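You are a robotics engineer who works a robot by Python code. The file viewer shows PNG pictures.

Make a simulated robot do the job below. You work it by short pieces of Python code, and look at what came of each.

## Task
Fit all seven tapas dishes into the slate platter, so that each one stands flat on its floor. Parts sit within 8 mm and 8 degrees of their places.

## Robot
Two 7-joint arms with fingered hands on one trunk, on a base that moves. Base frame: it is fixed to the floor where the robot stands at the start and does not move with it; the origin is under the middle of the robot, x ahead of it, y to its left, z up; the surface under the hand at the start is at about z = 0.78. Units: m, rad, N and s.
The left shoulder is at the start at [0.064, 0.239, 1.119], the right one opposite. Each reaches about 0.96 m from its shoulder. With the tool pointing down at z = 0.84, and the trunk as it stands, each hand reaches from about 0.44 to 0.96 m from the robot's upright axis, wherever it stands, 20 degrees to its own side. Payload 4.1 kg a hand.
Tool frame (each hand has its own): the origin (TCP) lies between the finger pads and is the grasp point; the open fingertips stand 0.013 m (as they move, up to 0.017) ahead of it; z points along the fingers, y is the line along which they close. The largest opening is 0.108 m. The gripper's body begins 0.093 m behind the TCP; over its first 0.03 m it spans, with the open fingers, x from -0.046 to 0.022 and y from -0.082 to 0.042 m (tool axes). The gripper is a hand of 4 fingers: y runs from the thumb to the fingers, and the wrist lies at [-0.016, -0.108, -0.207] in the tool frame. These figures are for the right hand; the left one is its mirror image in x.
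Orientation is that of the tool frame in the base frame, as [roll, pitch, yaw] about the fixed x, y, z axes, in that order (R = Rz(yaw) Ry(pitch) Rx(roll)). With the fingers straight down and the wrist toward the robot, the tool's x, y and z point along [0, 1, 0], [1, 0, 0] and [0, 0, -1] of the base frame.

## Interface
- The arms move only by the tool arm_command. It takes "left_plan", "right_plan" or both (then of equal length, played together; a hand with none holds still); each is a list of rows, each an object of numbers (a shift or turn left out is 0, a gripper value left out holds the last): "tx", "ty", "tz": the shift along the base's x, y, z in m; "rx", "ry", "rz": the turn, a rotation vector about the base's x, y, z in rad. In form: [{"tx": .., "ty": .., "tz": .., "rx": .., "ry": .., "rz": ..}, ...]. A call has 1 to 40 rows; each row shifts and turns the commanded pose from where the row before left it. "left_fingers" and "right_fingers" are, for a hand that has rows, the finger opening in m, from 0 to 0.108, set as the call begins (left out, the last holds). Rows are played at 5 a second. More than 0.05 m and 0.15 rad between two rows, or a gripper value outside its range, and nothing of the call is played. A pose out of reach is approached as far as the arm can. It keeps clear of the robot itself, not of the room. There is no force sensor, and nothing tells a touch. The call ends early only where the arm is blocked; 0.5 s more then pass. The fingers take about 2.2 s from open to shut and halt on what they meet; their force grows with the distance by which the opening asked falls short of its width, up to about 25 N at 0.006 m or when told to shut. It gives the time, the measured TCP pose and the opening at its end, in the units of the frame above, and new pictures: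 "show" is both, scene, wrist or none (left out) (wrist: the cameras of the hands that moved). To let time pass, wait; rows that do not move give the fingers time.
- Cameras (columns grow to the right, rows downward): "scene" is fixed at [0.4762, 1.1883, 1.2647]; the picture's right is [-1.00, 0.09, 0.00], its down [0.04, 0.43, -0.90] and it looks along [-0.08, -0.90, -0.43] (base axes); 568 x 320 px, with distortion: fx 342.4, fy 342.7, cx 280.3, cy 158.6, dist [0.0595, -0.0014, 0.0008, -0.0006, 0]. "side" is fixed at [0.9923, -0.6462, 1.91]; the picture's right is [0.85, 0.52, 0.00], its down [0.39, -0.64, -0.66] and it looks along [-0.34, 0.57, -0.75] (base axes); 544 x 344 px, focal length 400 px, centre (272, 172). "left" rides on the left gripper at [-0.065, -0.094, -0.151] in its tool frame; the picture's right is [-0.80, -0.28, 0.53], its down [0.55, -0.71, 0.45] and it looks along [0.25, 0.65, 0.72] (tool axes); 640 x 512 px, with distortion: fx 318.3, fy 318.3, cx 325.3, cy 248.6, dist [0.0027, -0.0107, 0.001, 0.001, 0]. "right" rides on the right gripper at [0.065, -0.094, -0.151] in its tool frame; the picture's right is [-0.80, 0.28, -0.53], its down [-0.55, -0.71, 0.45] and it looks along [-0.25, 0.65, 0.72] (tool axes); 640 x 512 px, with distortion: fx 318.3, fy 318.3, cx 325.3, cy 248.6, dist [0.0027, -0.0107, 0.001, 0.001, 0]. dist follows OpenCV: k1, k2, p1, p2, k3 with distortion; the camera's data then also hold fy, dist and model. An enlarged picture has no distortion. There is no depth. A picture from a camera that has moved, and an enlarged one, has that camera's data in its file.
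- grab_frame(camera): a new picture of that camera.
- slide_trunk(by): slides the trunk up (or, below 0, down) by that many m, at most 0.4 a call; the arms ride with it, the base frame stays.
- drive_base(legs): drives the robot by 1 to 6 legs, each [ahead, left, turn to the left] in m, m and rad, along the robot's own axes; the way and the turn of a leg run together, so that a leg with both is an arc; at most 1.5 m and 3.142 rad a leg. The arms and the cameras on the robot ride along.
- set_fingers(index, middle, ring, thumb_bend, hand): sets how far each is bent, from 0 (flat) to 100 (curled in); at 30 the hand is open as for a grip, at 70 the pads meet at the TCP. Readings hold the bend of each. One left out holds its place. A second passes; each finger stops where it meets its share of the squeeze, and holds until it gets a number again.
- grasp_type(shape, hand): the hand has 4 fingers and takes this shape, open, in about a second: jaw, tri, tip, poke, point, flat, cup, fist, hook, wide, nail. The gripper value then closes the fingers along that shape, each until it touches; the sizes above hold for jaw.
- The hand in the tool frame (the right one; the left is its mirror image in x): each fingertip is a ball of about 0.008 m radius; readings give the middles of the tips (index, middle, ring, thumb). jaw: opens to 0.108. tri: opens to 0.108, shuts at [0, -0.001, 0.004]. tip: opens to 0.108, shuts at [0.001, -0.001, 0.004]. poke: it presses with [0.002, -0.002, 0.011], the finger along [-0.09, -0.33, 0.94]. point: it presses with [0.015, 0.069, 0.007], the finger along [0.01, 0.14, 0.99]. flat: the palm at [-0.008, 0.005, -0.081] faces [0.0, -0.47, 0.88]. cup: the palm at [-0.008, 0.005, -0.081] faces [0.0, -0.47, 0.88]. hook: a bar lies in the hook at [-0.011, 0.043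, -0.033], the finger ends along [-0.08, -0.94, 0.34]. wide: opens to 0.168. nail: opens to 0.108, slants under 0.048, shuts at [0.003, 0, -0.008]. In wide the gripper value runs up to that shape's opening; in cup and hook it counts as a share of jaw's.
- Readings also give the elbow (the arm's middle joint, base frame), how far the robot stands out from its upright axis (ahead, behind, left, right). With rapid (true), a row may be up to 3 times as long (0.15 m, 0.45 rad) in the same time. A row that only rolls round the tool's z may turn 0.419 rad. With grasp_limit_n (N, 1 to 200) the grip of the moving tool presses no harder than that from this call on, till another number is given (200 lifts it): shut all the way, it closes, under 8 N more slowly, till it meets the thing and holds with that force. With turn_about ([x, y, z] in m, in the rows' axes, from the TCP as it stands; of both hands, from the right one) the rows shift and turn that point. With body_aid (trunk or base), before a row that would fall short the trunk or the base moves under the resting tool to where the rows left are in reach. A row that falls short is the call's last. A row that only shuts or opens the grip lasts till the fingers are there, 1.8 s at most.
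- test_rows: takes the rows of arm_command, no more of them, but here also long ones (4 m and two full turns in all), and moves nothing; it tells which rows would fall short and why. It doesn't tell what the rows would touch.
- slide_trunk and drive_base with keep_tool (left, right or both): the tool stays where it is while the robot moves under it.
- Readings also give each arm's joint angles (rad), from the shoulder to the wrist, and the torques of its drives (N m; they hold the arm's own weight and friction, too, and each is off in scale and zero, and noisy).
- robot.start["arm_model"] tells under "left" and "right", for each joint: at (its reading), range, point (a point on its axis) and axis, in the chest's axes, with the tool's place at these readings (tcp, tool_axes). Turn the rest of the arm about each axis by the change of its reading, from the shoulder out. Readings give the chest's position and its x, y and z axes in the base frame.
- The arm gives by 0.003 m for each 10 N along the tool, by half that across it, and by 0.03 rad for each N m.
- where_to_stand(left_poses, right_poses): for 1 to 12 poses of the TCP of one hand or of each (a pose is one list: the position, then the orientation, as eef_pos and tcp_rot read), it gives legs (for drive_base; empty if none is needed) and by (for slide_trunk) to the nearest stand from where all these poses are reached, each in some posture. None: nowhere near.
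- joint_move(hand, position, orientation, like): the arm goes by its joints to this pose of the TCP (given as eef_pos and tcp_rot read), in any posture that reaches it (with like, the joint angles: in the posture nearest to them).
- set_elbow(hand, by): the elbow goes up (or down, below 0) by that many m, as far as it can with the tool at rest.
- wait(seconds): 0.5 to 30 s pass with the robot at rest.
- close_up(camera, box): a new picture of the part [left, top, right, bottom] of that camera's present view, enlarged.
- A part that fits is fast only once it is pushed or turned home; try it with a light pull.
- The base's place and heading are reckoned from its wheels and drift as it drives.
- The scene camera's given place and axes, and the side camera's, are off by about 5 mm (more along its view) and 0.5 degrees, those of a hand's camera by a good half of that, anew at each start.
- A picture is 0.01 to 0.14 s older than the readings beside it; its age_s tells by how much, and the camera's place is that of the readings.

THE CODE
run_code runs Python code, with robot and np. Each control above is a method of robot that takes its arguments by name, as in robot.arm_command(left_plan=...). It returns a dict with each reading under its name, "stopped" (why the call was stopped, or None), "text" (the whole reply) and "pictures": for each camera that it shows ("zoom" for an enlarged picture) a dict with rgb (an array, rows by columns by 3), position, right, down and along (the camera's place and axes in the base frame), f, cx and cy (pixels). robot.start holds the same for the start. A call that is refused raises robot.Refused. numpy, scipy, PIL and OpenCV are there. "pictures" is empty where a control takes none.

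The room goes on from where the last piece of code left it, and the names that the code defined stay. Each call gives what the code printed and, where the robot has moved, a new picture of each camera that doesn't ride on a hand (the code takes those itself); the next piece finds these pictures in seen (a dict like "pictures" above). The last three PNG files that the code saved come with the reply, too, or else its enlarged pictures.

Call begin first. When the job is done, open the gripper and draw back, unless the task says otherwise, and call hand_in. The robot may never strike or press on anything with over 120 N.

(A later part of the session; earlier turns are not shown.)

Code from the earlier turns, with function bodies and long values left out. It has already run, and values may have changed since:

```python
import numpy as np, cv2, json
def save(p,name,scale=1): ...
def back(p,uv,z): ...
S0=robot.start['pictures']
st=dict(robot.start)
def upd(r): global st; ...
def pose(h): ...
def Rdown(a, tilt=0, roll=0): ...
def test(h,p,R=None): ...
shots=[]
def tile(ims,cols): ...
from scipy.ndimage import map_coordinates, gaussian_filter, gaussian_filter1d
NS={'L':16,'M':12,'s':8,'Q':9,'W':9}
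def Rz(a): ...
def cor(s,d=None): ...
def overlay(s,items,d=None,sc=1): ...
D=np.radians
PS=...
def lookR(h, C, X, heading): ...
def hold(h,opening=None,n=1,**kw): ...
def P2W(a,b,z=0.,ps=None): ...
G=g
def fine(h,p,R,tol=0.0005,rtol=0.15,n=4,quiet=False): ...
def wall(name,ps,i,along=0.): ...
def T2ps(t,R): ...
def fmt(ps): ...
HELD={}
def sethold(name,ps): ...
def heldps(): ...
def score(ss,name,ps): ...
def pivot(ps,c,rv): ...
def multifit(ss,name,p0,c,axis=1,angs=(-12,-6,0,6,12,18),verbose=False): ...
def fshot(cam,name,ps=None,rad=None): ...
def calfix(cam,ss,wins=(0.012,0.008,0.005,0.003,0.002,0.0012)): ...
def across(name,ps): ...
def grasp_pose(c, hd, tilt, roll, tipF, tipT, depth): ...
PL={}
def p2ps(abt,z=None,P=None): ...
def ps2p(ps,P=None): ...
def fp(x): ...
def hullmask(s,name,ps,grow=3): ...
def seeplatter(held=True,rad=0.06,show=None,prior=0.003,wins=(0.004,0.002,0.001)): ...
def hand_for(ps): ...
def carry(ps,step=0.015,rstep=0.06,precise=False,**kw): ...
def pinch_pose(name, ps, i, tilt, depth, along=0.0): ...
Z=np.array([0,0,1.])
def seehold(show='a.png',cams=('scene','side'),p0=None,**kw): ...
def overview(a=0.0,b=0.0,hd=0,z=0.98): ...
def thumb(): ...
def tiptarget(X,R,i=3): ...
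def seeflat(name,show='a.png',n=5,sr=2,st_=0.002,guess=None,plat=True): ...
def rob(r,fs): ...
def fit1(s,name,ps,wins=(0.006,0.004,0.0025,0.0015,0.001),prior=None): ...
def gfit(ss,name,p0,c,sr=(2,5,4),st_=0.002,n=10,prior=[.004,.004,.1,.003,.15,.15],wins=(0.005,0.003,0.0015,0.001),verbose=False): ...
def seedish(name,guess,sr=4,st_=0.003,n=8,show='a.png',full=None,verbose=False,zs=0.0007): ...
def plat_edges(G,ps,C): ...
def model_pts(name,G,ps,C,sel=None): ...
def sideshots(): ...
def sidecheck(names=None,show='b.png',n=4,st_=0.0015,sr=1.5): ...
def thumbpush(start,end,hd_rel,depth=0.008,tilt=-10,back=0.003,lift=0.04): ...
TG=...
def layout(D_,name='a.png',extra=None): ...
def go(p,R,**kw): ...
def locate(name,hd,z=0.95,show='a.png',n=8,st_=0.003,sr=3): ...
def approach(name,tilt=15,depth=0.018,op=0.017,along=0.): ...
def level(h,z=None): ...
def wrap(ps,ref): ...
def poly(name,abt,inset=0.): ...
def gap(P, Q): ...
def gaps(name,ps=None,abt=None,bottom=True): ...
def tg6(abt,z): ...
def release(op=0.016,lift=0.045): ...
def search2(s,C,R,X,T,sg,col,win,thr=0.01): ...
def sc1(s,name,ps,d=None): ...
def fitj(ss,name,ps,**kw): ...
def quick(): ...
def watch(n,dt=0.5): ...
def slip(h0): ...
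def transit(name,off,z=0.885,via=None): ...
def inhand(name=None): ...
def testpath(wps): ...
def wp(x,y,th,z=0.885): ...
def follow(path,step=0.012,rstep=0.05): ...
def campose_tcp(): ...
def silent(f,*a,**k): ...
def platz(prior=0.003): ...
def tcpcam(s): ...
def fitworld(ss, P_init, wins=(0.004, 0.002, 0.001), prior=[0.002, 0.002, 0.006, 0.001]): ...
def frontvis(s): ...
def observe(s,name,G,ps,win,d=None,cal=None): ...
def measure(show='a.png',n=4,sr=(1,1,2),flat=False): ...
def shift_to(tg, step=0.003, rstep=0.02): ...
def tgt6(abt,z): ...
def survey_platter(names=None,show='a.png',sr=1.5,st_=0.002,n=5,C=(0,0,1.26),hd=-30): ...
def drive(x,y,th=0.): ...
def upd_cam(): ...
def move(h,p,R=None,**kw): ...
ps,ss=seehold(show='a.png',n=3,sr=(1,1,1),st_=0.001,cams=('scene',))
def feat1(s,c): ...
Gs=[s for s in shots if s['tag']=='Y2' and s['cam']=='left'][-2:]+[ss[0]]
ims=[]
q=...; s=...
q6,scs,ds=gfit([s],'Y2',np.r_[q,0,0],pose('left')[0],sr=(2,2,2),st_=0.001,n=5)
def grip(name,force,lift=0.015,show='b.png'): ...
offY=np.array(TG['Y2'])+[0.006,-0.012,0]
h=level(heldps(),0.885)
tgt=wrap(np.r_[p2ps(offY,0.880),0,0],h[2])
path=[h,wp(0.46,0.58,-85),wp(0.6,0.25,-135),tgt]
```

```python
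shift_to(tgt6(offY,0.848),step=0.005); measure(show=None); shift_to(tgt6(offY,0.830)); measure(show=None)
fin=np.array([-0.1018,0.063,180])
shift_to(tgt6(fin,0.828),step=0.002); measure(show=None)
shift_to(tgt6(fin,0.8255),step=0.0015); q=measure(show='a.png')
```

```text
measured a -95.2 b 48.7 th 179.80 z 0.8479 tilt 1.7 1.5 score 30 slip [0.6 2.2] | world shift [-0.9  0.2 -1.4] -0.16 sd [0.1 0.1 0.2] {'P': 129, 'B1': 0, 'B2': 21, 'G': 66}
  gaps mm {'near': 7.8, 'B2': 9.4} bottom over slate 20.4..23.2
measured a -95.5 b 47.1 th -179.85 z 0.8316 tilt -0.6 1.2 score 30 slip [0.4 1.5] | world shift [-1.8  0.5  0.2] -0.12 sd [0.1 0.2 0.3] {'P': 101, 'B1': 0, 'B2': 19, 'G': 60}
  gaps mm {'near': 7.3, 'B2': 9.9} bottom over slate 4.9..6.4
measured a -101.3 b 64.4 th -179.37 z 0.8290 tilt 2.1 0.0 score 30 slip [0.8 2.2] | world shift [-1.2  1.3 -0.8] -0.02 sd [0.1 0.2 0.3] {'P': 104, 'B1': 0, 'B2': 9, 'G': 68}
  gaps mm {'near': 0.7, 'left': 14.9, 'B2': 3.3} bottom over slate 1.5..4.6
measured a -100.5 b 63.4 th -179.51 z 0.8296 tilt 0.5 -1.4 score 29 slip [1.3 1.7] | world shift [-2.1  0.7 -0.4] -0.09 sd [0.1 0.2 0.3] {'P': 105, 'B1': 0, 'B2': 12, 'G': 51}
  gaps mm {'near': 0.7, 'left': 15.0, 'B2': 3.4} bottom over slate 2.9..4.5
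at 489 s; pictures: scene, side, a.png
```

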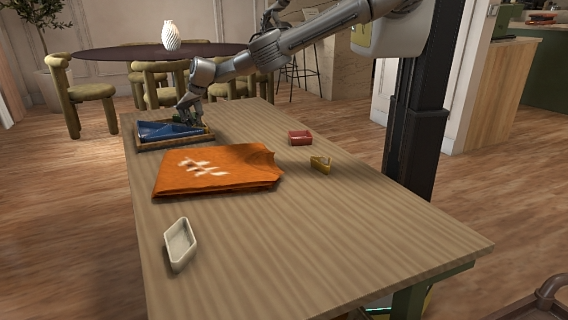

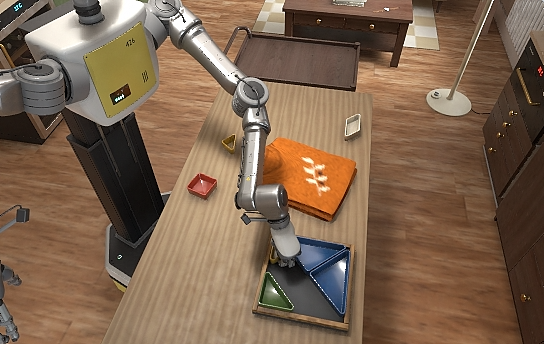

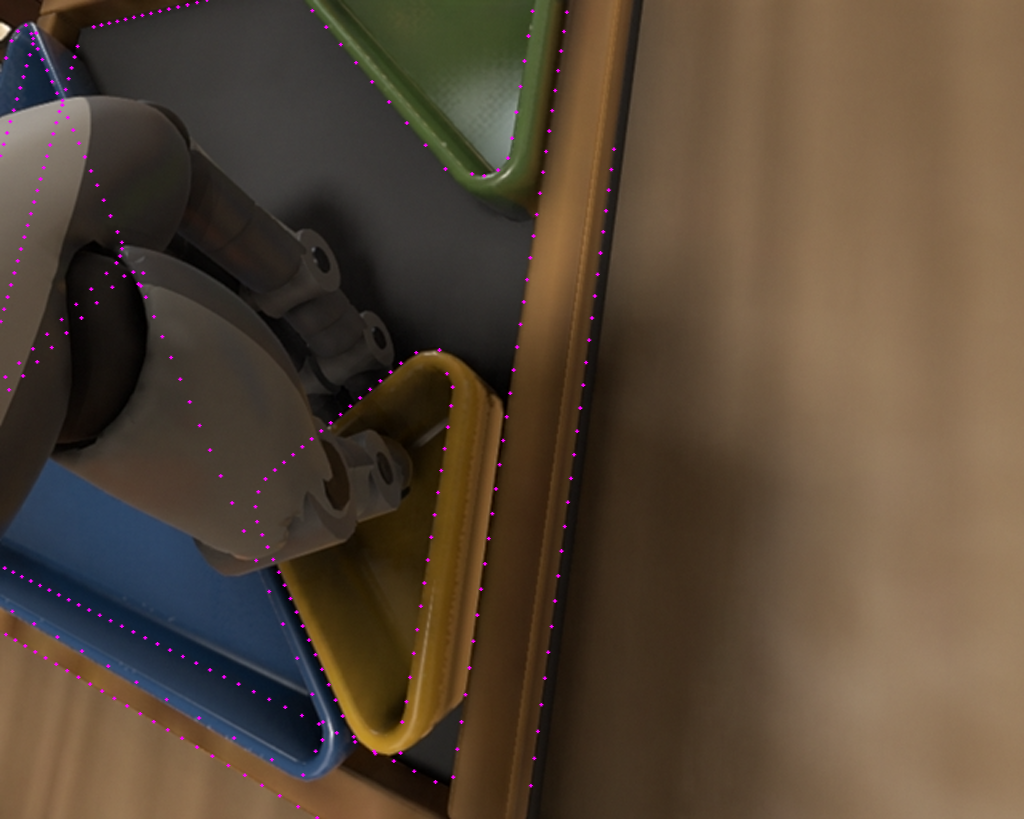

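```python
print(HELD['tcp'],upd_cam()[0])
dz=0.8133-HELD['tcp'][2]; print(dz)
if dz<-0.0005: upd(robot.arm_command(left_plan=[dict(tz=float(dz/2))]*2))
print(upd_cam()[0]); q=measure(show=None)
PL['Y2']=ps2p(q); release(op=0.014)
p,R=pose('left'); move('left',p+Z*0.08,R,quiet=True)
pos,R=lookR('left',P2W(-0.04,0.03,1.20),P2W(-0.04,-0.01,0.81),np.degrees(PS['P'][2])-35); print(test('left',pos,R)[:100])
s=survey_platter(C=(-0.04,0.03,1.22),hd=-35)
```

```text
[ 0.70089354 -0.09284501  0.81191363] [ 0.69877886 -0.09201875  0.81149363]
0.001386373516867212
[ 0.69877886 -0.09201875  0.81149363]
measured a -100.7 b 63.5 th -179.84 z 0.8301 tilt 1.3 -1.6 score 30 slip [0.5 0.8] | world shift [-2.1  0.7 -0.4] -0.09 sd [0.1 0.2 0.3] {'P': 105, 'B1': 0, 'B2': 13, 'G': 51}
  gaps mm {'near': 0.6, 'left': 15.2, 'B2': 3.9} bottom over slate 3.2..5.5
left hand would fall short: row 4 (row 4: the arm is stretched; short by 0.011 m and 0.017 rad; no c
Traceback (most recent call last):
  File "code86", line 9, in <module>
    s=survey_platter(C=(-0.04,0.03,1.22),hd=-35)
  File "code80", line 3, in survey_platter
    pos,R=lookR('left',P2W(*C),P2W(-0.025,-0.025,0.81),np.degrees(PS['P'][2])+hd); go(pos,R,quiet=True)
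                                                                                   ~~^^^^^^^^^^^^^^^^^^
  File "code57", line 4, in go
    if not t.startswith('every'): raise RuntimeError(t[:400])
                                  ^^^^^^^^^^^^^^^^^^^^^^^^^^^
RuntimeError: left hand would fall short: row 5 (row 5: the arm is stretched; short by 0.009 m and 0.017 rad; no clear posture reaches the last pose from here; it does with the base 0.1 m ahead and 0.0 to the left; it does with the tool turned by [0.244, -0.471, -0.035] rad about the base axes; with body_aid the robot looks for a place from which the rows are in reach)
left fingertips at the last pose, as now b
at 494 s; pictures: scene, side, 1107_zoom.png, 1108_zoom.png, 1109_zoom.png
```

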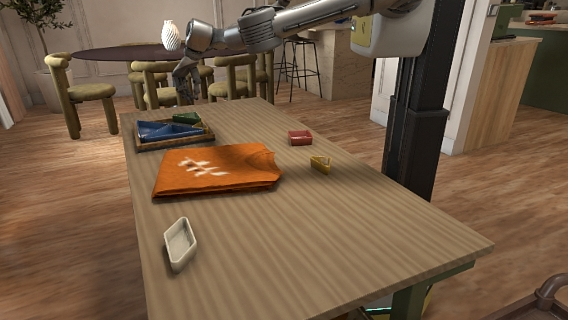

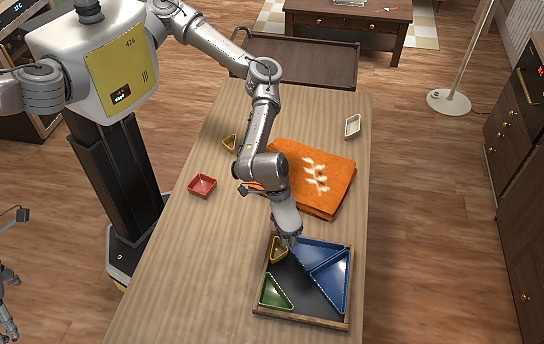

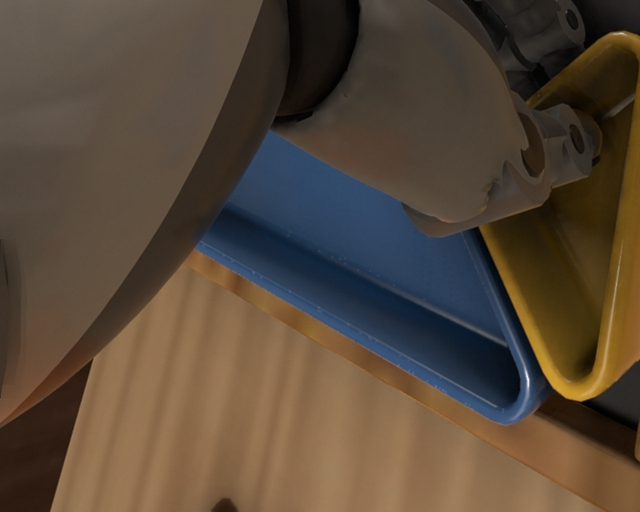

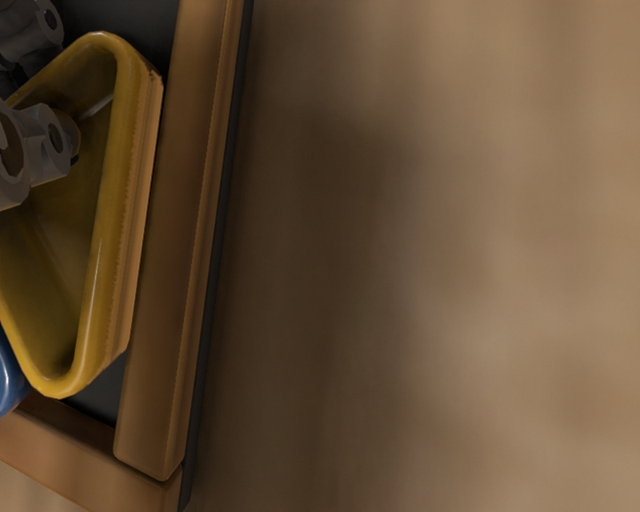

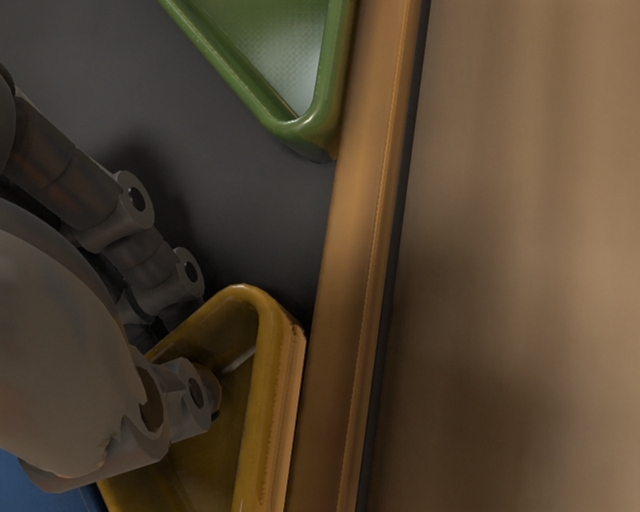

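```python
s=survey_platter(C=(-0.11,0.05,1.20),hd=-30)
print(back(cor(dict(S0['side'],cam='side')),[[15,148],[50,125],[75,85],[110,40]],0.0).round(2),st['stands out'])
print(back(cor(dict(S0['scene'],cam='scene')),[[372,122],[450,155],[510,135]],0.0).round(2))
```

```text
platter 0.7932 -0.1078 th 19.27 change mm [-0.2  0.5] 126 0.07 7
B1 0.8715 -0.0812 th 19.21 z 0.8259 score [41.] in platter: a 82.7 b -0.8 th -0.07
B2 0.7694 -0.0314 th 108.58 z 0.8264 score [47.] in platter: a 2.7 b 80.0 th 89.31
G 0.7420 -0.2137 th 64.20 z 0.8257 score [47.] in platter: a -83.3 b -83.1 th 44.93
Y2 0.6786 -0.0784 th -159.37 z 0.8259 score [36.] in platter: a -98.5 b 65.6 th -178.64
B1 off its place: mm [ 2.  -0.8] deg -0.07  gaps mm {'far': -0.5, 'left': 18.8, 'right': 17.3, 'B2': 2.2} 
B2 off its place: mm [ 2.7 -0.6] deg -0.69  gaps mm {'far': 15.0, 'left': 1.2, 'B1': 2.2, 'Y2': -0.4} 
G off its place: mm [-2.7 -2.5] deg -0.07  gaps mm {'near': -1.1, 'right': -0.9} 
Y2 off its place: mm [2.3 5.1] deg 1.36  gaps mm {'near': 3.0, 'left': 12.7, 'B2': -0.4} 
[[-1.48  0.11  0.  ]
 [-1.47  0.38  0.  ]
 [-1.7   0.8   0.  ]
 [-1.97  1.44  0.  ]] [0.852, 0.289, 0.322, 0.7]
[[-0.85 -2.34  0.  ]
 [-1.23 -1.42  0.  ]
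 [-2.04 -1.8   0.  ]]
at 495 s; pictures: scene, side, a.png
```

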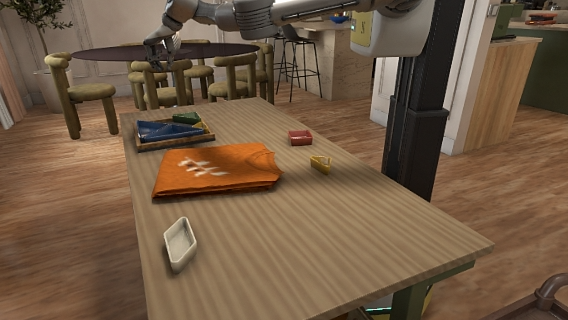

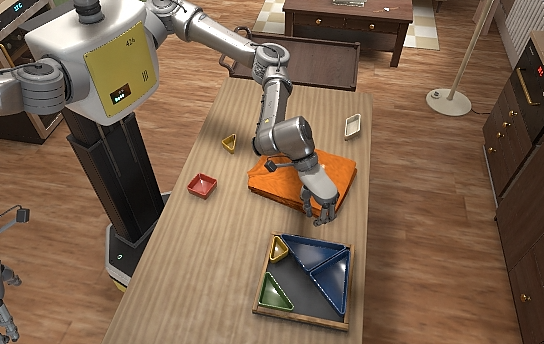

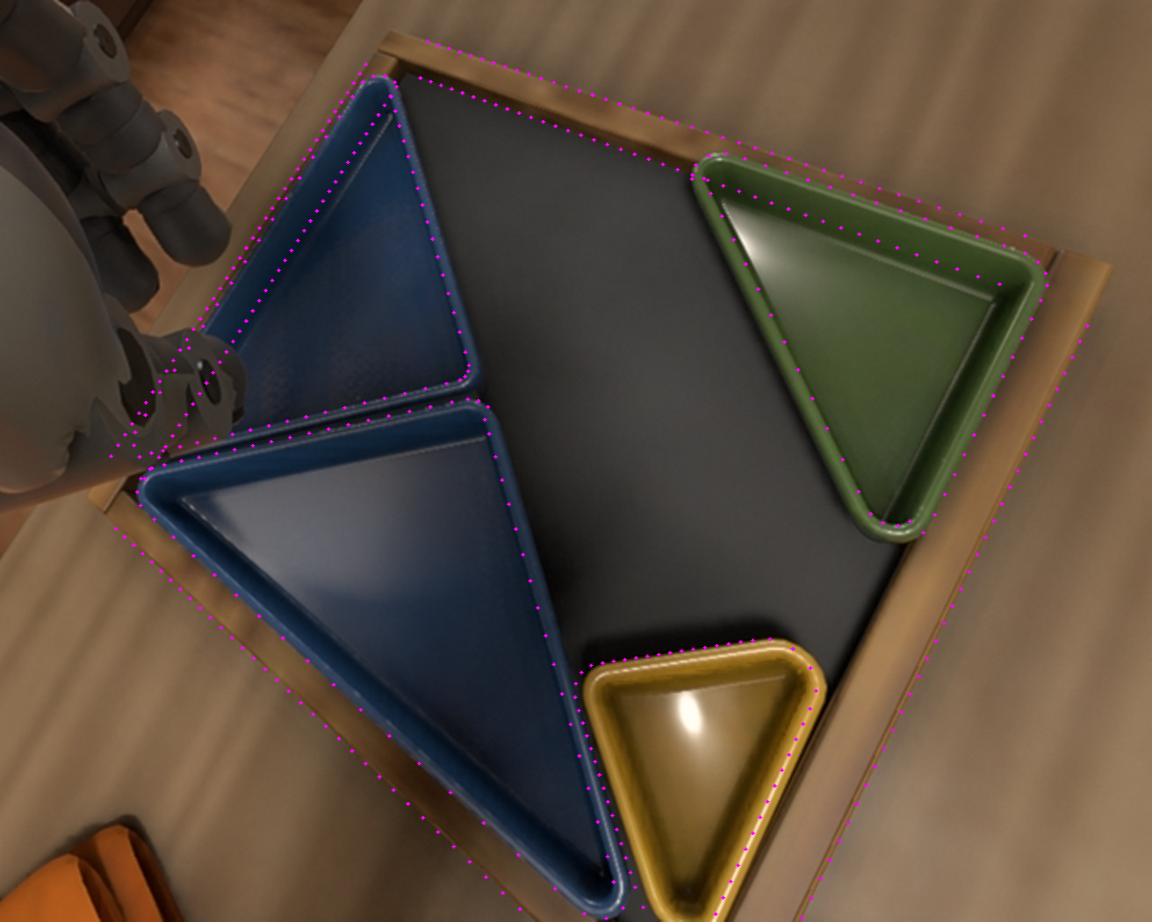

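```python
pos,R=lookR('left',P2W(-0.11,0.06,1.18),P2W(-0.08,0.02,0.81),np.degrees(PS['P'][2])-30); go(pos,R,quiet=True)
Pn=seeplatter(held=False)
ps,s=seedish('Y2',p2ps([-0.102,0.0635,180]),n=8,st_=0.0015,sr=1.5,show='b.png'); PL['Y2']=ps2p(ps,Pn); print(fp(PL['Y2'])); gaps('Y2',abt=PL['Y2'])
go([0.60,0.10,0.98],Rdown(0),quiet=True)
drive(-0.17,-0.10)
locate('S',0,z=0.93,st_=0.005,n=10); print(st['left_joint angles'])
```

```text
platter 0.7921 -0.1091 th 19.28 change mm [-1.2 -1.3] 129 0.07 6
Y2 0.6767 -0.0813 th 200.77 z 0.8261 score [34.] in platter: a -101.3 b 63.4 th -178.50
a -99.8 b 64.3 th -178.51
  gaps mm {'near': 1.7, 'left': 14.0, 'B2': 1.3} 
base [-0.1666, -0.1008, 0.004] tcp [0.4487, 0.0023, 0.9801] [0.995, 0.799, -1.201, 2.105, 0.557, -1.501, 1.484]
left at [0.3163 0.0776 0.9295] err mm [-1.7 -2.4 -0.5] rot [ 0.05 -0.18  0.04]
S 0.3042 0.0142 th 3.28 z 0.8121 score [55.] in platter: a -421.3 b 276.6 th -15.99
[0.714, 1.023, -1.299, 2.447, 0.26, -1.511, 1.588]
at 501 s; pictures: scene, side, b.png, a.png
```

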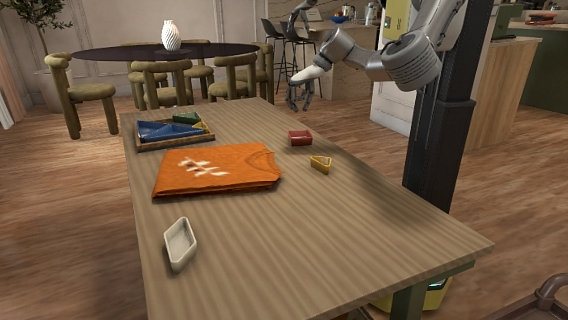

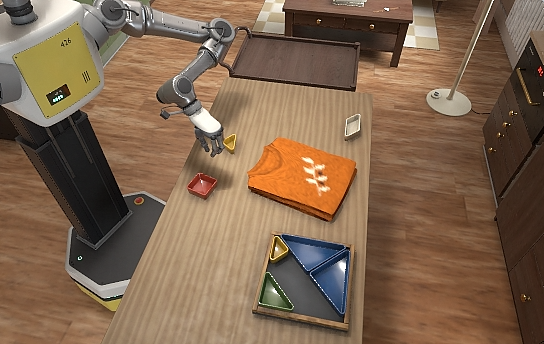

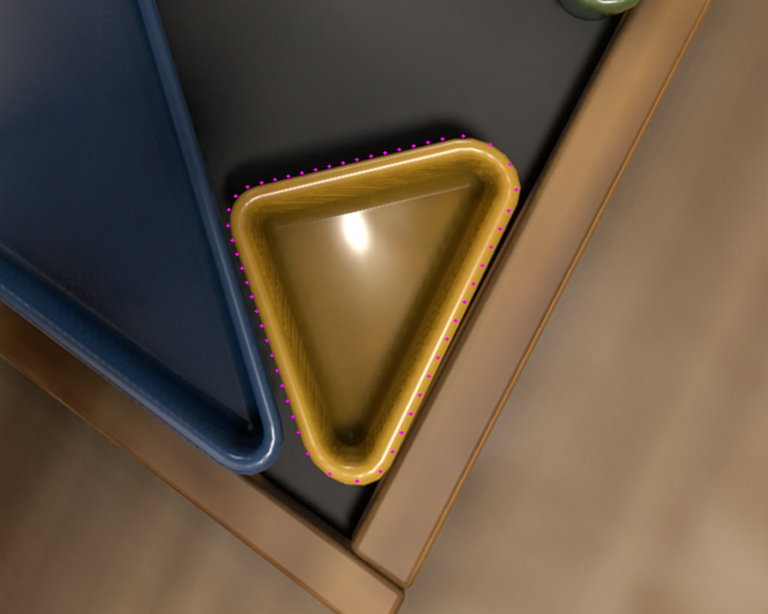

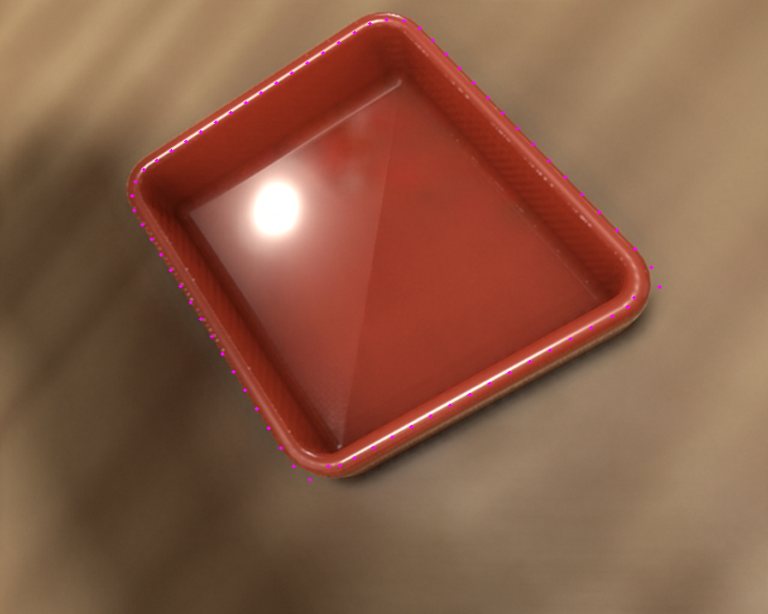

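```python
def feat1(s,c):
    key='_E'+c
    if key not in s:
        if '_O' not in s:
            d=max(0.17,(s['position'][2]-0.83)*1.05) if s['cam']=='left' else 1.2
            k=int(np.clip(round(s['f']/d*0.0019),3,13))|1
            s['_O']=gaussian_filter(cv2.morphologyEx(s['rgb'],cv2.MORPH_OPEN,cv2.getStructuringElement(cv2.MORPH_ELLIPSE,(k,k))).astype(np.float32),(0.8,0.8,0))
        im=s['_O']; r,g,b=im[...,0],im[...,1],im[...,2]
        s[key]={'b':lambda:(b-r)/(b+r+120)*3,'g':lambda:(g-r)/(g+r+120)*4+(g-b)/(g+b+120)*1.5,'y':lambda:(r+g-2*b)/(r+g+2*b+350)*4.5,'r':lambda:(r-g)/(r+g+150)*4,'w':lambda:np.log(g+b+120)*1.5,'l':lambda:np.log(r+g+b+150)*1.5}[c]().astype(np.float32)
    return s[key]
sS=[s for s in shots if s['tag']=='S'][-1]; sY=[s for s in shots if s['tag']=='Y2'][-1]; sY2=[s for s in shots if s['tag']=='Y2'][-2]; sH=[s for s in shots if s['tag']=='held'][-1]
ims=[]
for s,nm,g0 in((sS,'S',np.r_[PS['S'],0.812]),(sY,'Y2',p2ps([-0.102,0.0635,181])),(sY2,'Y2',p2ps([-0.102,0.0635,181])),(sH,'Y2',p2ps([-0.102,0.0635,181]))):
    q,scs,ds=gfit([s],nm,g0,None,sr=(0,0,1.5),st_=0.002,n=8,prior=[.01,.01,.2,0.0007],wins=(0.005,0.003,0.0015,0.001)); print(fmt(q),np.round(scs),fp(ps2p(q))); ims.append(overlay(s,[(nm,q)],sc=1.25))
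save(tile(ims,2),'a.png')
```

```text
0.3067 0.0144 th 3.31 z 0.8120 [70.] a -419.0 b 275.9 th -15.96
0.6760 -0.0815 th 200.75 z 0.8269 [47.] a -102.0 b 63.5 th -178.52
0.6771 -0.0806 th 200.68 z 0.8265 [47.] a -100.6 b 64.0 th -178.59
0.6766 -0.0798 th 199.79 z 0.8262 [27.] a -100.8 b 64.9 th -179.48
at 501 s; pictures: a.png
```

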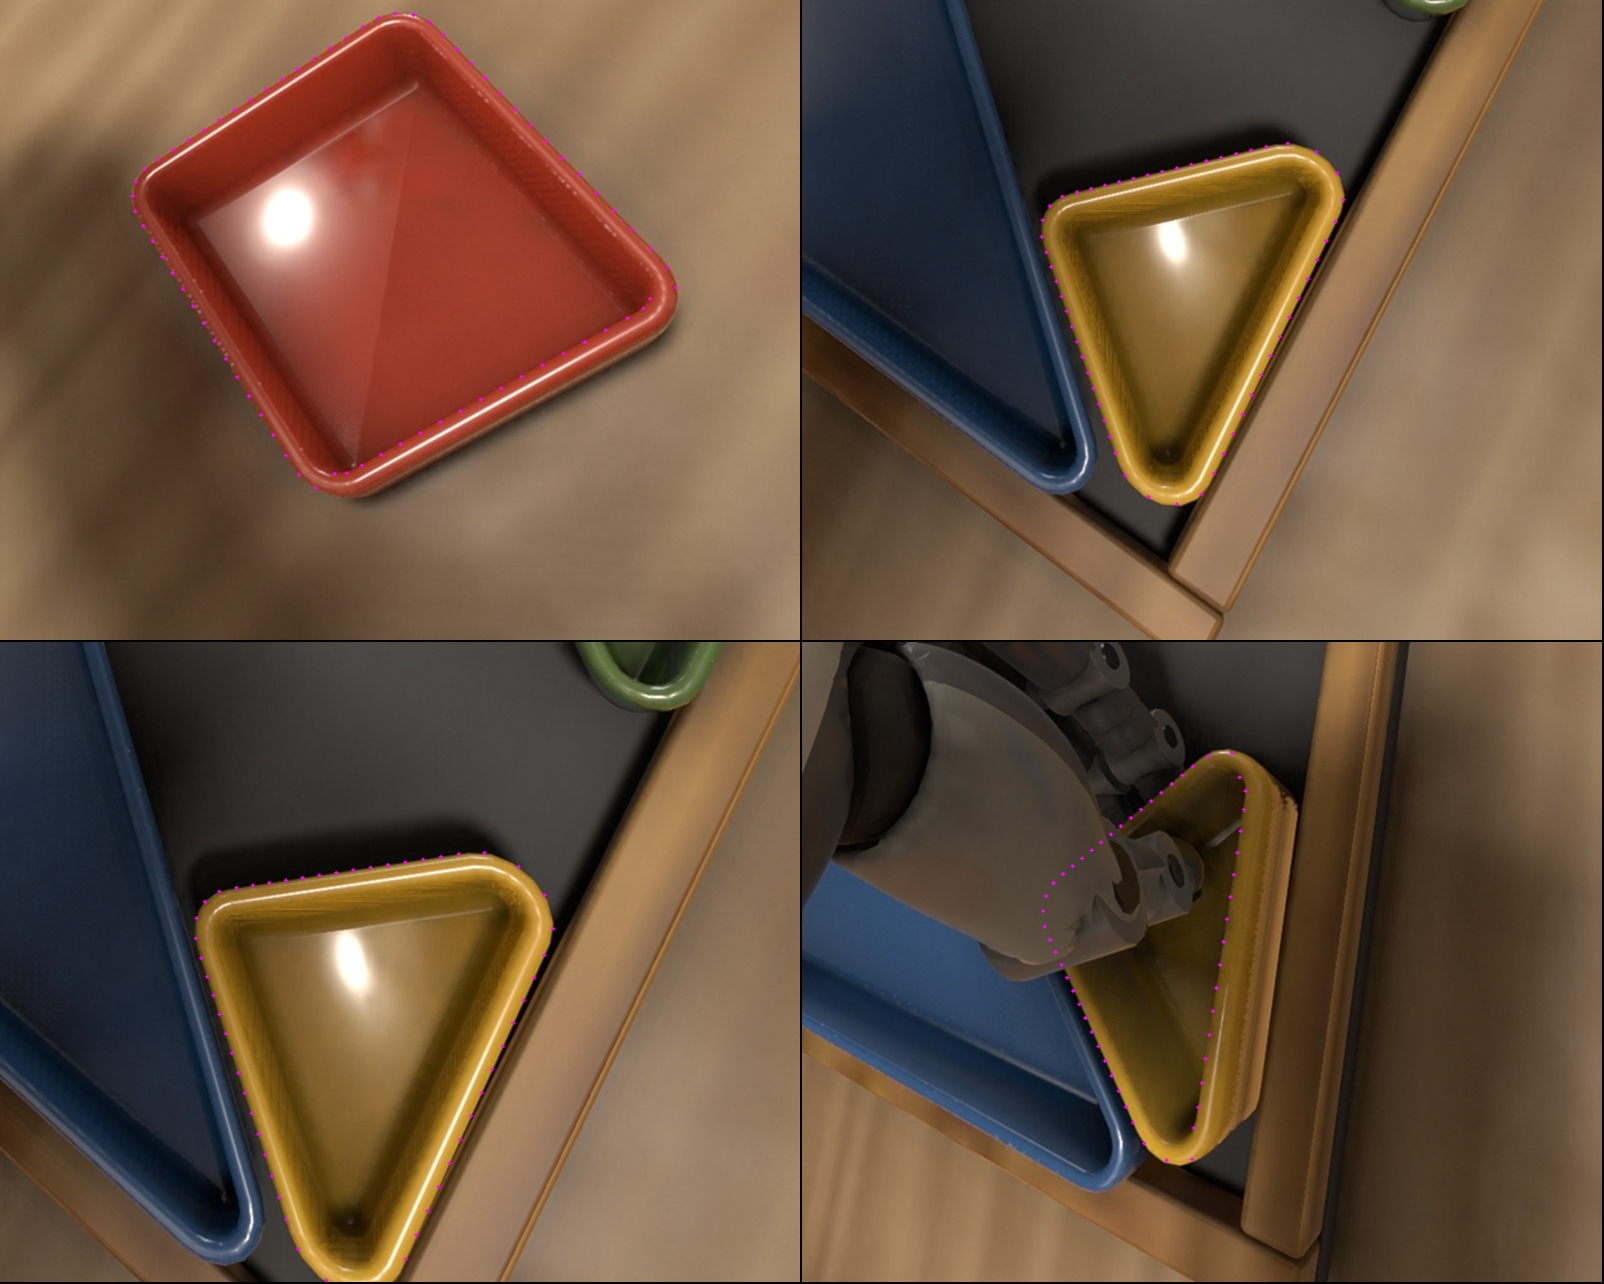

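```python
PL['Y2']=np.array([-0.1006,0.0642,181.4]); PS['S']=np.array([0.3067,0.0144,D(3.31)])
p,R=approach('S',tilt=13,depth=0.019,op=0.016)
ps,s=seedish('S',np.r_[PS['S'],G['zr']],n=4,st_=0.001,sr=1,show='a.png'); sethold('S',ps); print(inhand(),st['left_joint angles'])
```

```text
left at [0.3487 0.018  0.8705] err mm [1.8 1.3 1.7] rot [-0.02  0.09 -0.13]
S 0.3072 0.0137 th 3.68 z 0.8127 score [49.] in platter: a -418.8 b 275.1 th -15.59
fine 1 [0.3462 0.0172 0.7977] err mm [-1.2  0.9 -1.1] rot [-0.18  0.1   0.09]
S 0.3073 0.0139 th 3.65 z 0.8122 score [45.] in platter: a -418.6 b 275.2 th -15.62
depths idx 21.8 mid 22.4 thumb 13.6 | rim over tcp 14.5 | lean 13.1 | along 0.8 [0.723, 0.74, -1.354, 2.021, 0.422, -1.395, 1.571]
at 509 s; pictures: scene, side, a.png
```

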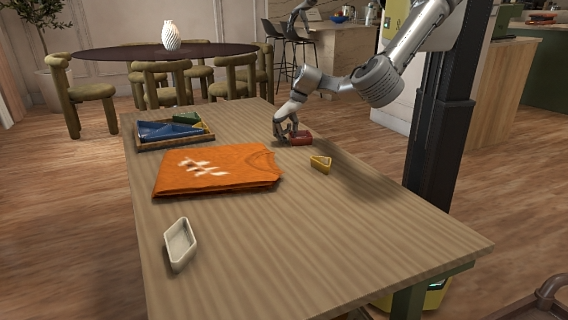

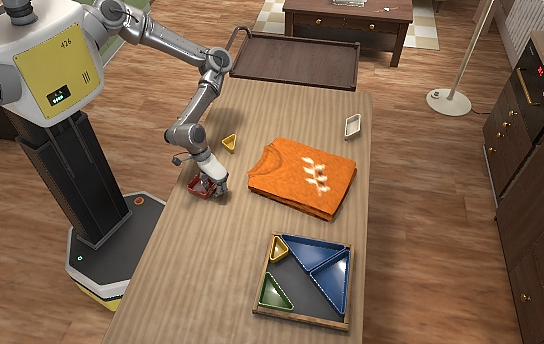

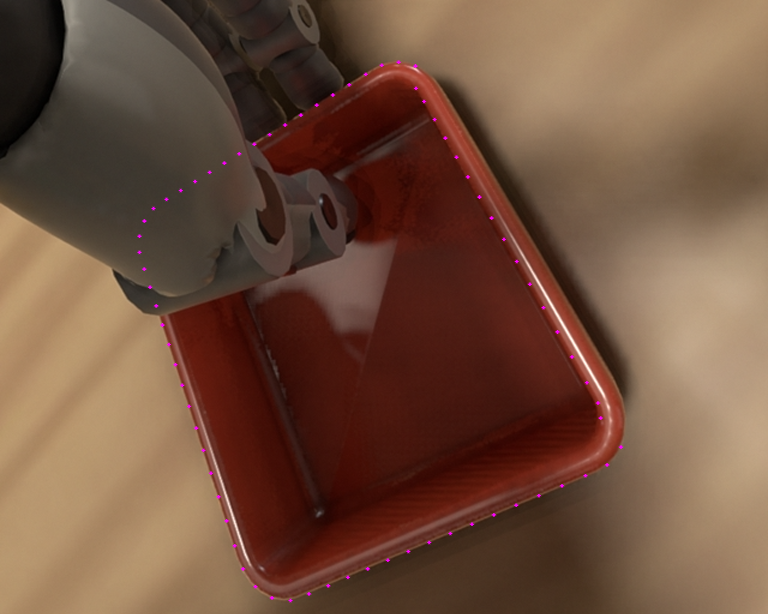

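```python
PS['S']=ps[:3].copy(); upd(robot.arm_command(left_plan=[dict(tz=0.0018)])); upd_cam(); sethold('S',PS['S']); print(inhand())
grip('S',15)
```

```text
depths idx 20.1 mid 20.8 thumb 12.0 | rim over tcp 12.9 | lean 13.1 | along -0.2
0.0014 [[-0.0091, 0.0062, 0.0045], [0.0092, 0.0056, 0.0035], [0.0269, -0.0062, -0.0699], [-0.0009, -0.0089, 0.0035]]
held 0.3076 0.0128 th 6.90 z 0.8256 tilt -0.60 -1.18 | change mm [-2.5 -2.5 -1.1] deg [ 3.33 -0.67 -1.17] score [45.] shift []
depths idx 18.1 mid 17.3 thumb 13.7 | rim over tcp 12.6 | lean 14.3 | along 0.0
0.3073 0.0141 th 5.41 z 0.8256 tilt -1.82 -1.21 45 slip [1.2 1.9] depths idx 18.8 mid 17.8 thumb 13.2 | rim over tcp 12.6 | lean 14.4 | along 0.1
at 519 s; pictures: scene, side, b.png
```

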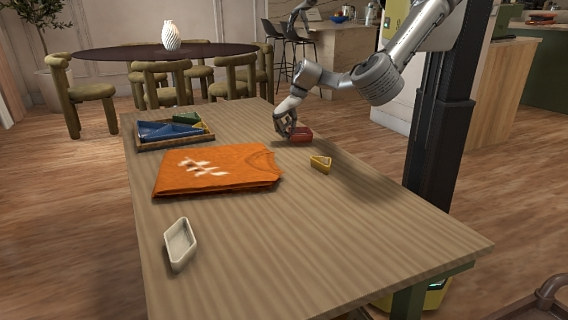

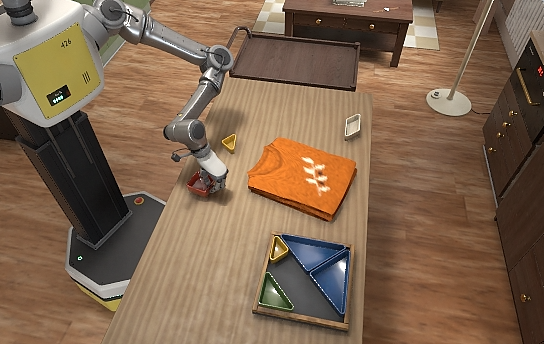

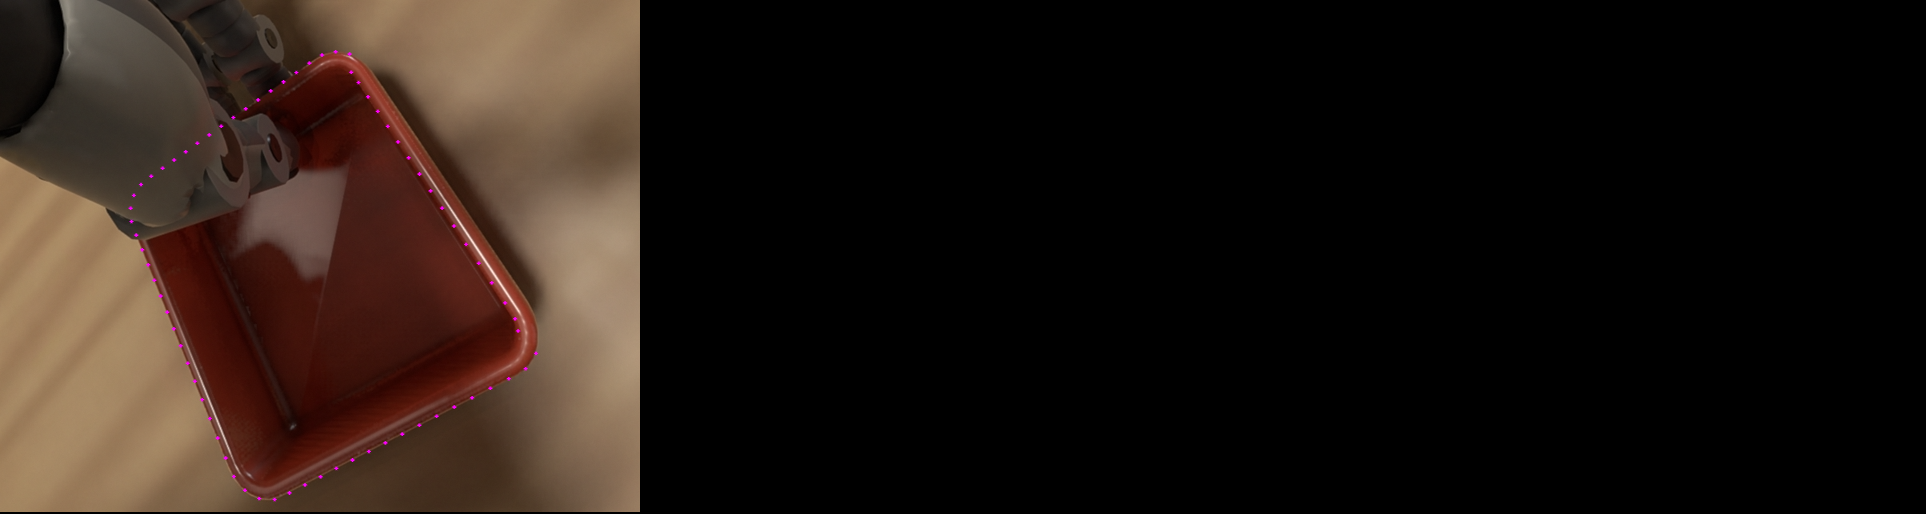

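```python
def center(name,abt,dirs,want=None):
    # slide along dirs to make the smallest gap as large as possible
    from scipy.optimize import minimize
    def f(x):
        q=np.array(abt,float); q[:2]+=np.array(dirs).T@x*1e-3
        return -min(silent(gaps,name,abt=q).values())*1000
    x=minimize(f,np.zeros(len(dirs))+0.3,method='Nelder-Mead',options=dict(xatol=0.02,fatol=0.02,initial_simplex=np.vstack([np.zeros(len(dirs)),np.eye(len(dirs))]))).x
    q=np.array(abt,float); q[:2]+=np.array(dirs).T@x*1e-3; return q
u1=np.array([1,-1])/2**.5; u2=np.array([1,1])/2**.5
offS=np.array(TG['S']); offS[:2]+=u1*0.008; offS=center('S',offS,[u2]); print(fp(offS)); gaps('S',abt=offS)
follow([level(heldps(),0.885),wp(0.42,-0.02,-15)])
drive(0.07,-0.236); upd_cam(); h0=dict(HELD); ps,sc_=quick(); print(fmt(ps),round(sc_),slip(h0))
follow([wrap(tgt6(offS,0.872),ps[2])])
measure(); print(inhand())
```

```text
a -55.7 b -6.5 th -45.00
  gaps mm {'near': 11.4, 'B1': 10.4, 'B2': 5.4, 'G': 5.4, 'Y2': 12.9} 
left at [0.3441 0.0169 0.8726] err mm [-2.5 -1.   0.1] rot [0.31 0.02 0.23]
   0.3048 0.0129 th 5.39 z 0.8845 tilt 0.81 -0.11 47 slip [0.6 0.6] [0.822, 0.778, -1.286, 2.166, 0.583, -1.566, 1.574]
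left at [ 0.4615 -0.0288  0.8739] err mm [3.4 1.2 1. ] rot [-0.04  0.01  0.11]
   0.4235 -0.0186 th -15.12 z 0.8861 tilt -1.02 -0.10 50 slip [0.3 1. ] [1.0, 0.653, -1.283, 1.768, 0.778, -1.253, 1.086]
base [0.0701, -0.2393, 0.0] tcp [0.7011, -0.1683, 0.8728] [1.0, 0.653, -1.283, 1.77, 0.775, -1.253, 1.087]
0.6633 -0.1596 th -14.48 z 0.8865 tilt -0.79 0.26 50 (np.float64(0.5141957453978585), np.float64(0.9928683805011793))
left at [ 0.7798 -0.1492  0.8584] err mm [ 1.5  0.2 -1.4] rot [ 0.17 -0.1   0.15]
   0.7440 -0.1321 th -25.88 z 0.8709 tilt -0.20 -0.97 52 slip [0.4 1.1] [1.07, 0.593, -1.288, 1.454, 0.944, -1.056, 0.677]
measured a -53.0 b -3.7 th -45.15 z 0.8712 tilt -0.2 -1.0 score 52 slip [0. 0.] | world shift [-0.5 -3.3 -0.4] 0.01 sd [0.1 0.1 0.2] {'P': 117, 'B1': 22, 'B2': 25, 'G': 95, 'Y2': 22}
  gaps mm {'near': 14.4, 'B1': 7.4, 'B2': 1.8, 'G': 9.1, 'Y2': 13.3} bottom over slate 44.5..46.1
depths idx 19.6 mid 18.3 thumb 13.7 | rim over tcp 13.2 | lean 15.1 | along 0.3
at 528 s; pictures: scene, side, a.png
```

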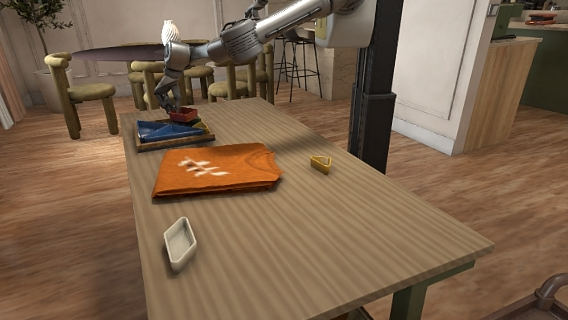

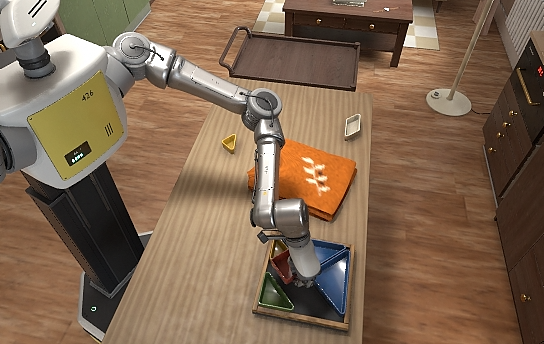

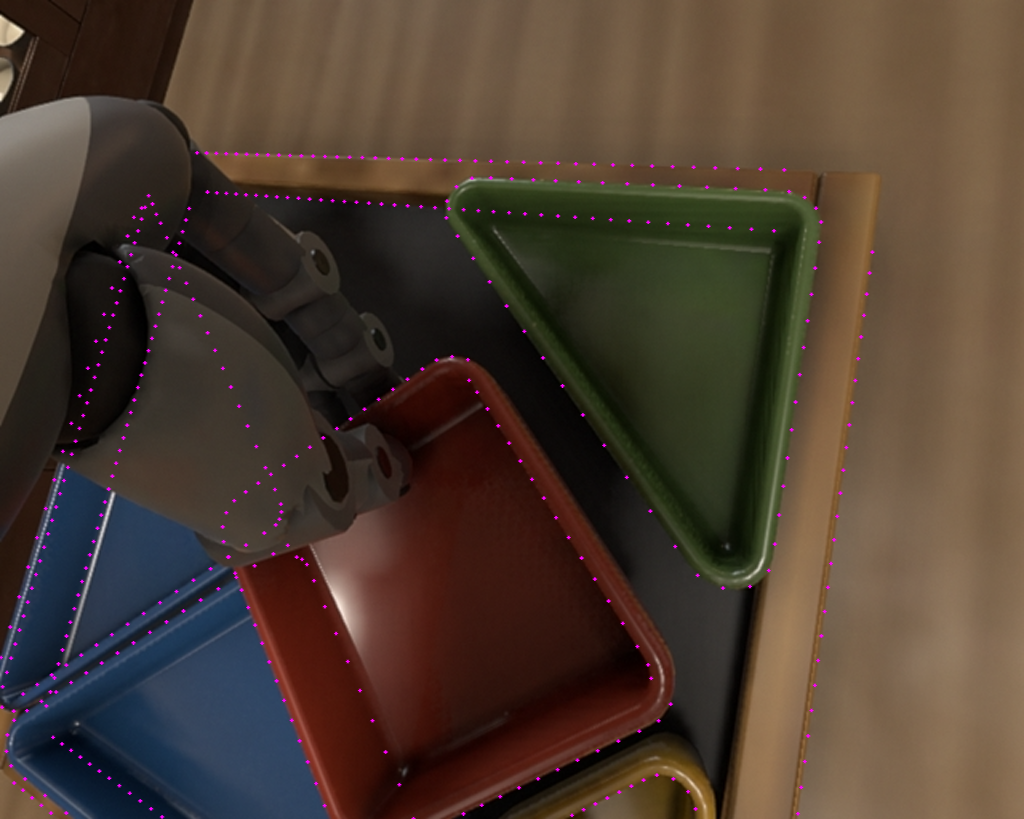

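```python
PS['P']=PS['P']+[-0.0005,-0.0033,0]
measure(show=None); shift_to(tgt6(offS,0.863)); measure(show=None)
g_=silent(gaps,'S',HELD['now'])
if min(g_.values())>0.003:
    shift_to(tgt6(offS,0.848),step=0.003); measure(show=None)
    shift_to(tgt6(offS,0.830),step=0.003); measure()
```

```text
measured a -53.0 b -3.7 th -45.15 z 0.8712 tilt -0.2 -1.0 score 52 slip [0. 0.] | world shift [ 0.  -0.  -0.4] 0.01 sd [0.1 0.1 0.2] {'P': 119, 'B1': 22, 'B2': 25, 'G': 95, 'Y2': 22}
  gaps mm {'near': 14.4, 'B1': 7.4, 'B2': 1.7, 'G': 9.2, 'Y2': 13.3} bottom over slate 44.5..46.1
measured a -55.7 b -5.7 th -45.09 z 0.8626 tilt -0.2 0.2 score 52 slip [0.1 0. ] | world shift [-0.2  0.4  1. ] -0.2 sd [0.1 0.1 0.2] {'P': 121, 'B1': 22, 'B2': 25, 'G': 94, 'Y2': 18}
  gaps mm {'near': 11.2, 'B1': 10.6, 'B2': 5.0, 'G': 5.9, 'Y2': 12.1} bottom over slate 36.5..36.9
measured a -55.9 b -7.1 th -44.64 z 0.8493 tilt -0.0 0.1 score 51 slip [0.3 0.5] | world shift [-0.6 -0.2  0.1] -0.05 sd [0.1 0.1 0.2] {'P': 108, 'B1': 21, 'B2': 25, 'G': 88, 'Y2': 11}
  gaps mm {'near': 11.1, 'B1': 10.7, 'B2': 5.9, 'G': 4.7, 'Y2': 13.1} bottom over slate 23.3..23.4
measured a -55.4 b -5.8 th -44.81 z 0.8282 tilt 0.4 -0.4 score 52 slip [0.4 0.3] | world shift [-1.5  0.2 -0. ] 0.04 sd [0.1 0.1 0.2] {'P': 95, 'B1': 20, 'B2': 32, 'G': 92, 'Y2': 1}
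  gaps mm {'near': 12.0, 'B1': 9.8, 'B2': 4.4, 'G': 6.3, 'Y2': 12.8} bottom over slate 1.7..2.9
at 533 s; pictures: scene, side, a.png
```

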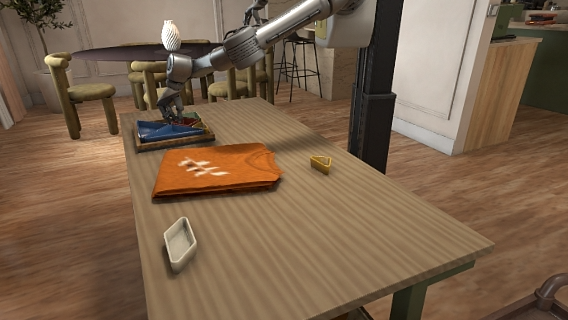

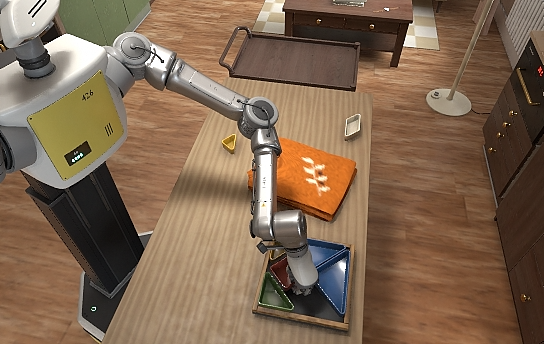

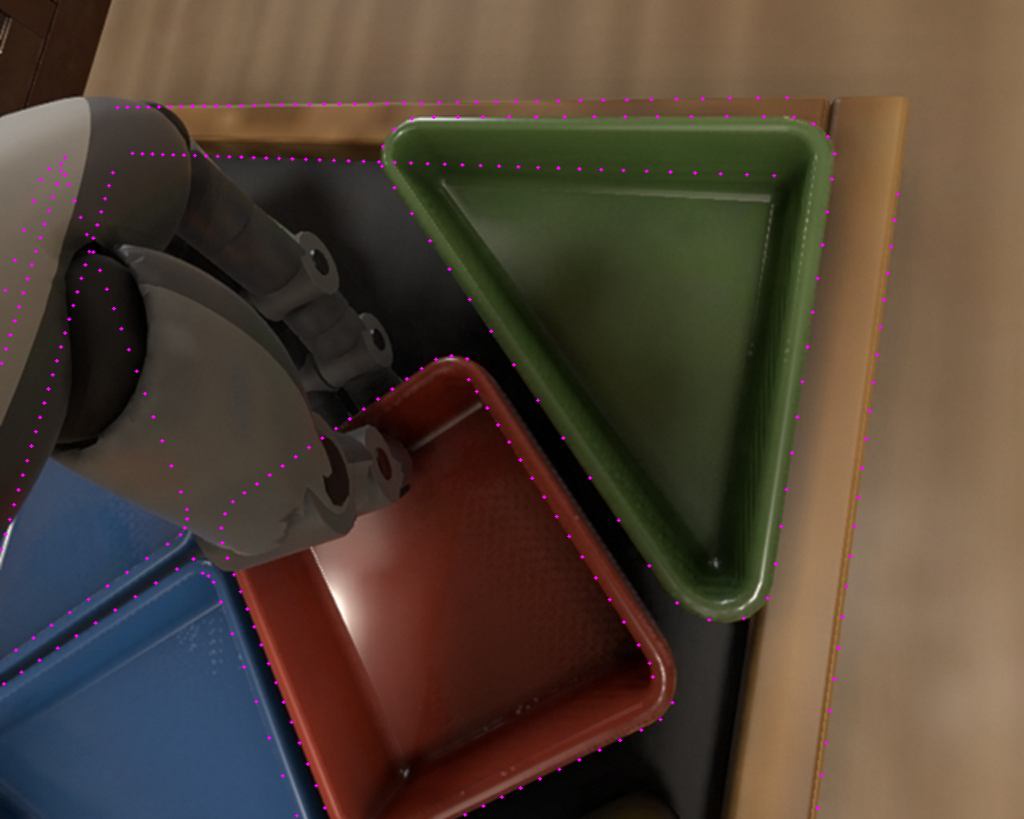

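```python
fin=np.array([-0.0628,0.0018,-45]); gaps('S',abt=fin)
shift_to(tgt6(fin,0.8275),step=0.002); measure(show=None)
shift_to(tgt6(fin,0.8255),step=0.0015); q=measure(show=None)
PL['S']=ps2p(q); release(op=0.014)
p,R=pose('left'); move('left',p+Z*0.08,R,quiet=True)
s=survey_platter()
```

```text
gaps mm {'near': 4.3, 'B1': 17.5, 'B2': 4.6, 'G': 6.2, 'Y2': 1.9} 
measured a -63.0 b 2.2 th -45.05 z 0.8280 tilt 0.0 0.4 score 51 slip [0.4 0.2] | world shift [-0.9 -0.2  1.5] -0.03 sd [0.1 0.1 0.3] {'P': 108, 'B1': 16, 'B2': 32, 'G': 96, 'Y2': 15}
  gaps mm {'near': 3.9, 'B1': 17.9, 'B2': 4.5, 'G': 6.4, 'Y2': 1.3} bottom over slate 1.8..2.4
measured a -62.4 b 1.6 th -45.16 z 0.8269 tilt -0.2 0.2 score 51 slip [0.4 0.5] | world shift [-1.9  0.1 -0. ] -0.03 sd [0.1 0.1 0.2] {'P': 102, 'B1': 15, 'B2': 31, 'G': 96, 'Y2': 13}
  gaps mm {'near': 4.5, 'B1': 17.3, 'B2': 4.7, 'G': 6.3, 'Y2': 2.2} bottom over slate 0.7..1.2
platter 0.7925 -0.1098 th 19.15 change mm [-0.2  1.3] 127 0.07 7
B1 0.8692 -0.0822 th 19.07 z 0.8255 score [61.] in platter: a 81.5 b 0.9 th -0.09
B2 0.7679 -0.0328 th 108.57 z 0.8257 score [72.] in platter: a 1.9 b 80.8 th 89.42
G 0.7406 -0.2139 th 64.20 z 0.8255 score [37.] in platter: a -83.2 b -81.4 th 45.05
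Y2 0.6760 -0.0812 th 200.66 z 0.8256 score [49.] in platter: a -100.8 b 65.2 th -178.49
S 0.7323 -0.1273 th -25.74 z 0.8259 score [79.] in platter: a -62.6 b 3.1 th -44.89
B1 off its place: mm [0.9 0.9] deg -0.09  gaps mm {'far': 0.6, 'left': 17.2, 'right': 18.9, 'B2': 1.4, 'S': 16.2} 
B2 off its place: mm [1.9 0.1] deg -0.58  gaps mm {'far': 15.8, 'left': 0.6, 'B1': 1.4, 'Y2': 1.3, 'S': 3.6} 
G off its place: mm [-2.6 -0.7] deg 0.05  gaps mm {'near': -1.0, 'right': 0.9, 'S': 6.1} 
Y2 off its place: mm [0.  4.7] deg 1.51  gaps mm {'near': 0.7, 'left': 13.1, 'B2': 1.3, 'S': 1.9} 
S off its place: mm [-2.2  3.1] deg 0.11  gaps mm {'near': 4.4, 'B1': 16.2, 'B2': 3.6, 'G': 6.1, 'Y2': 1.9}
at 541 s; pictures: scene, side, a.png
```

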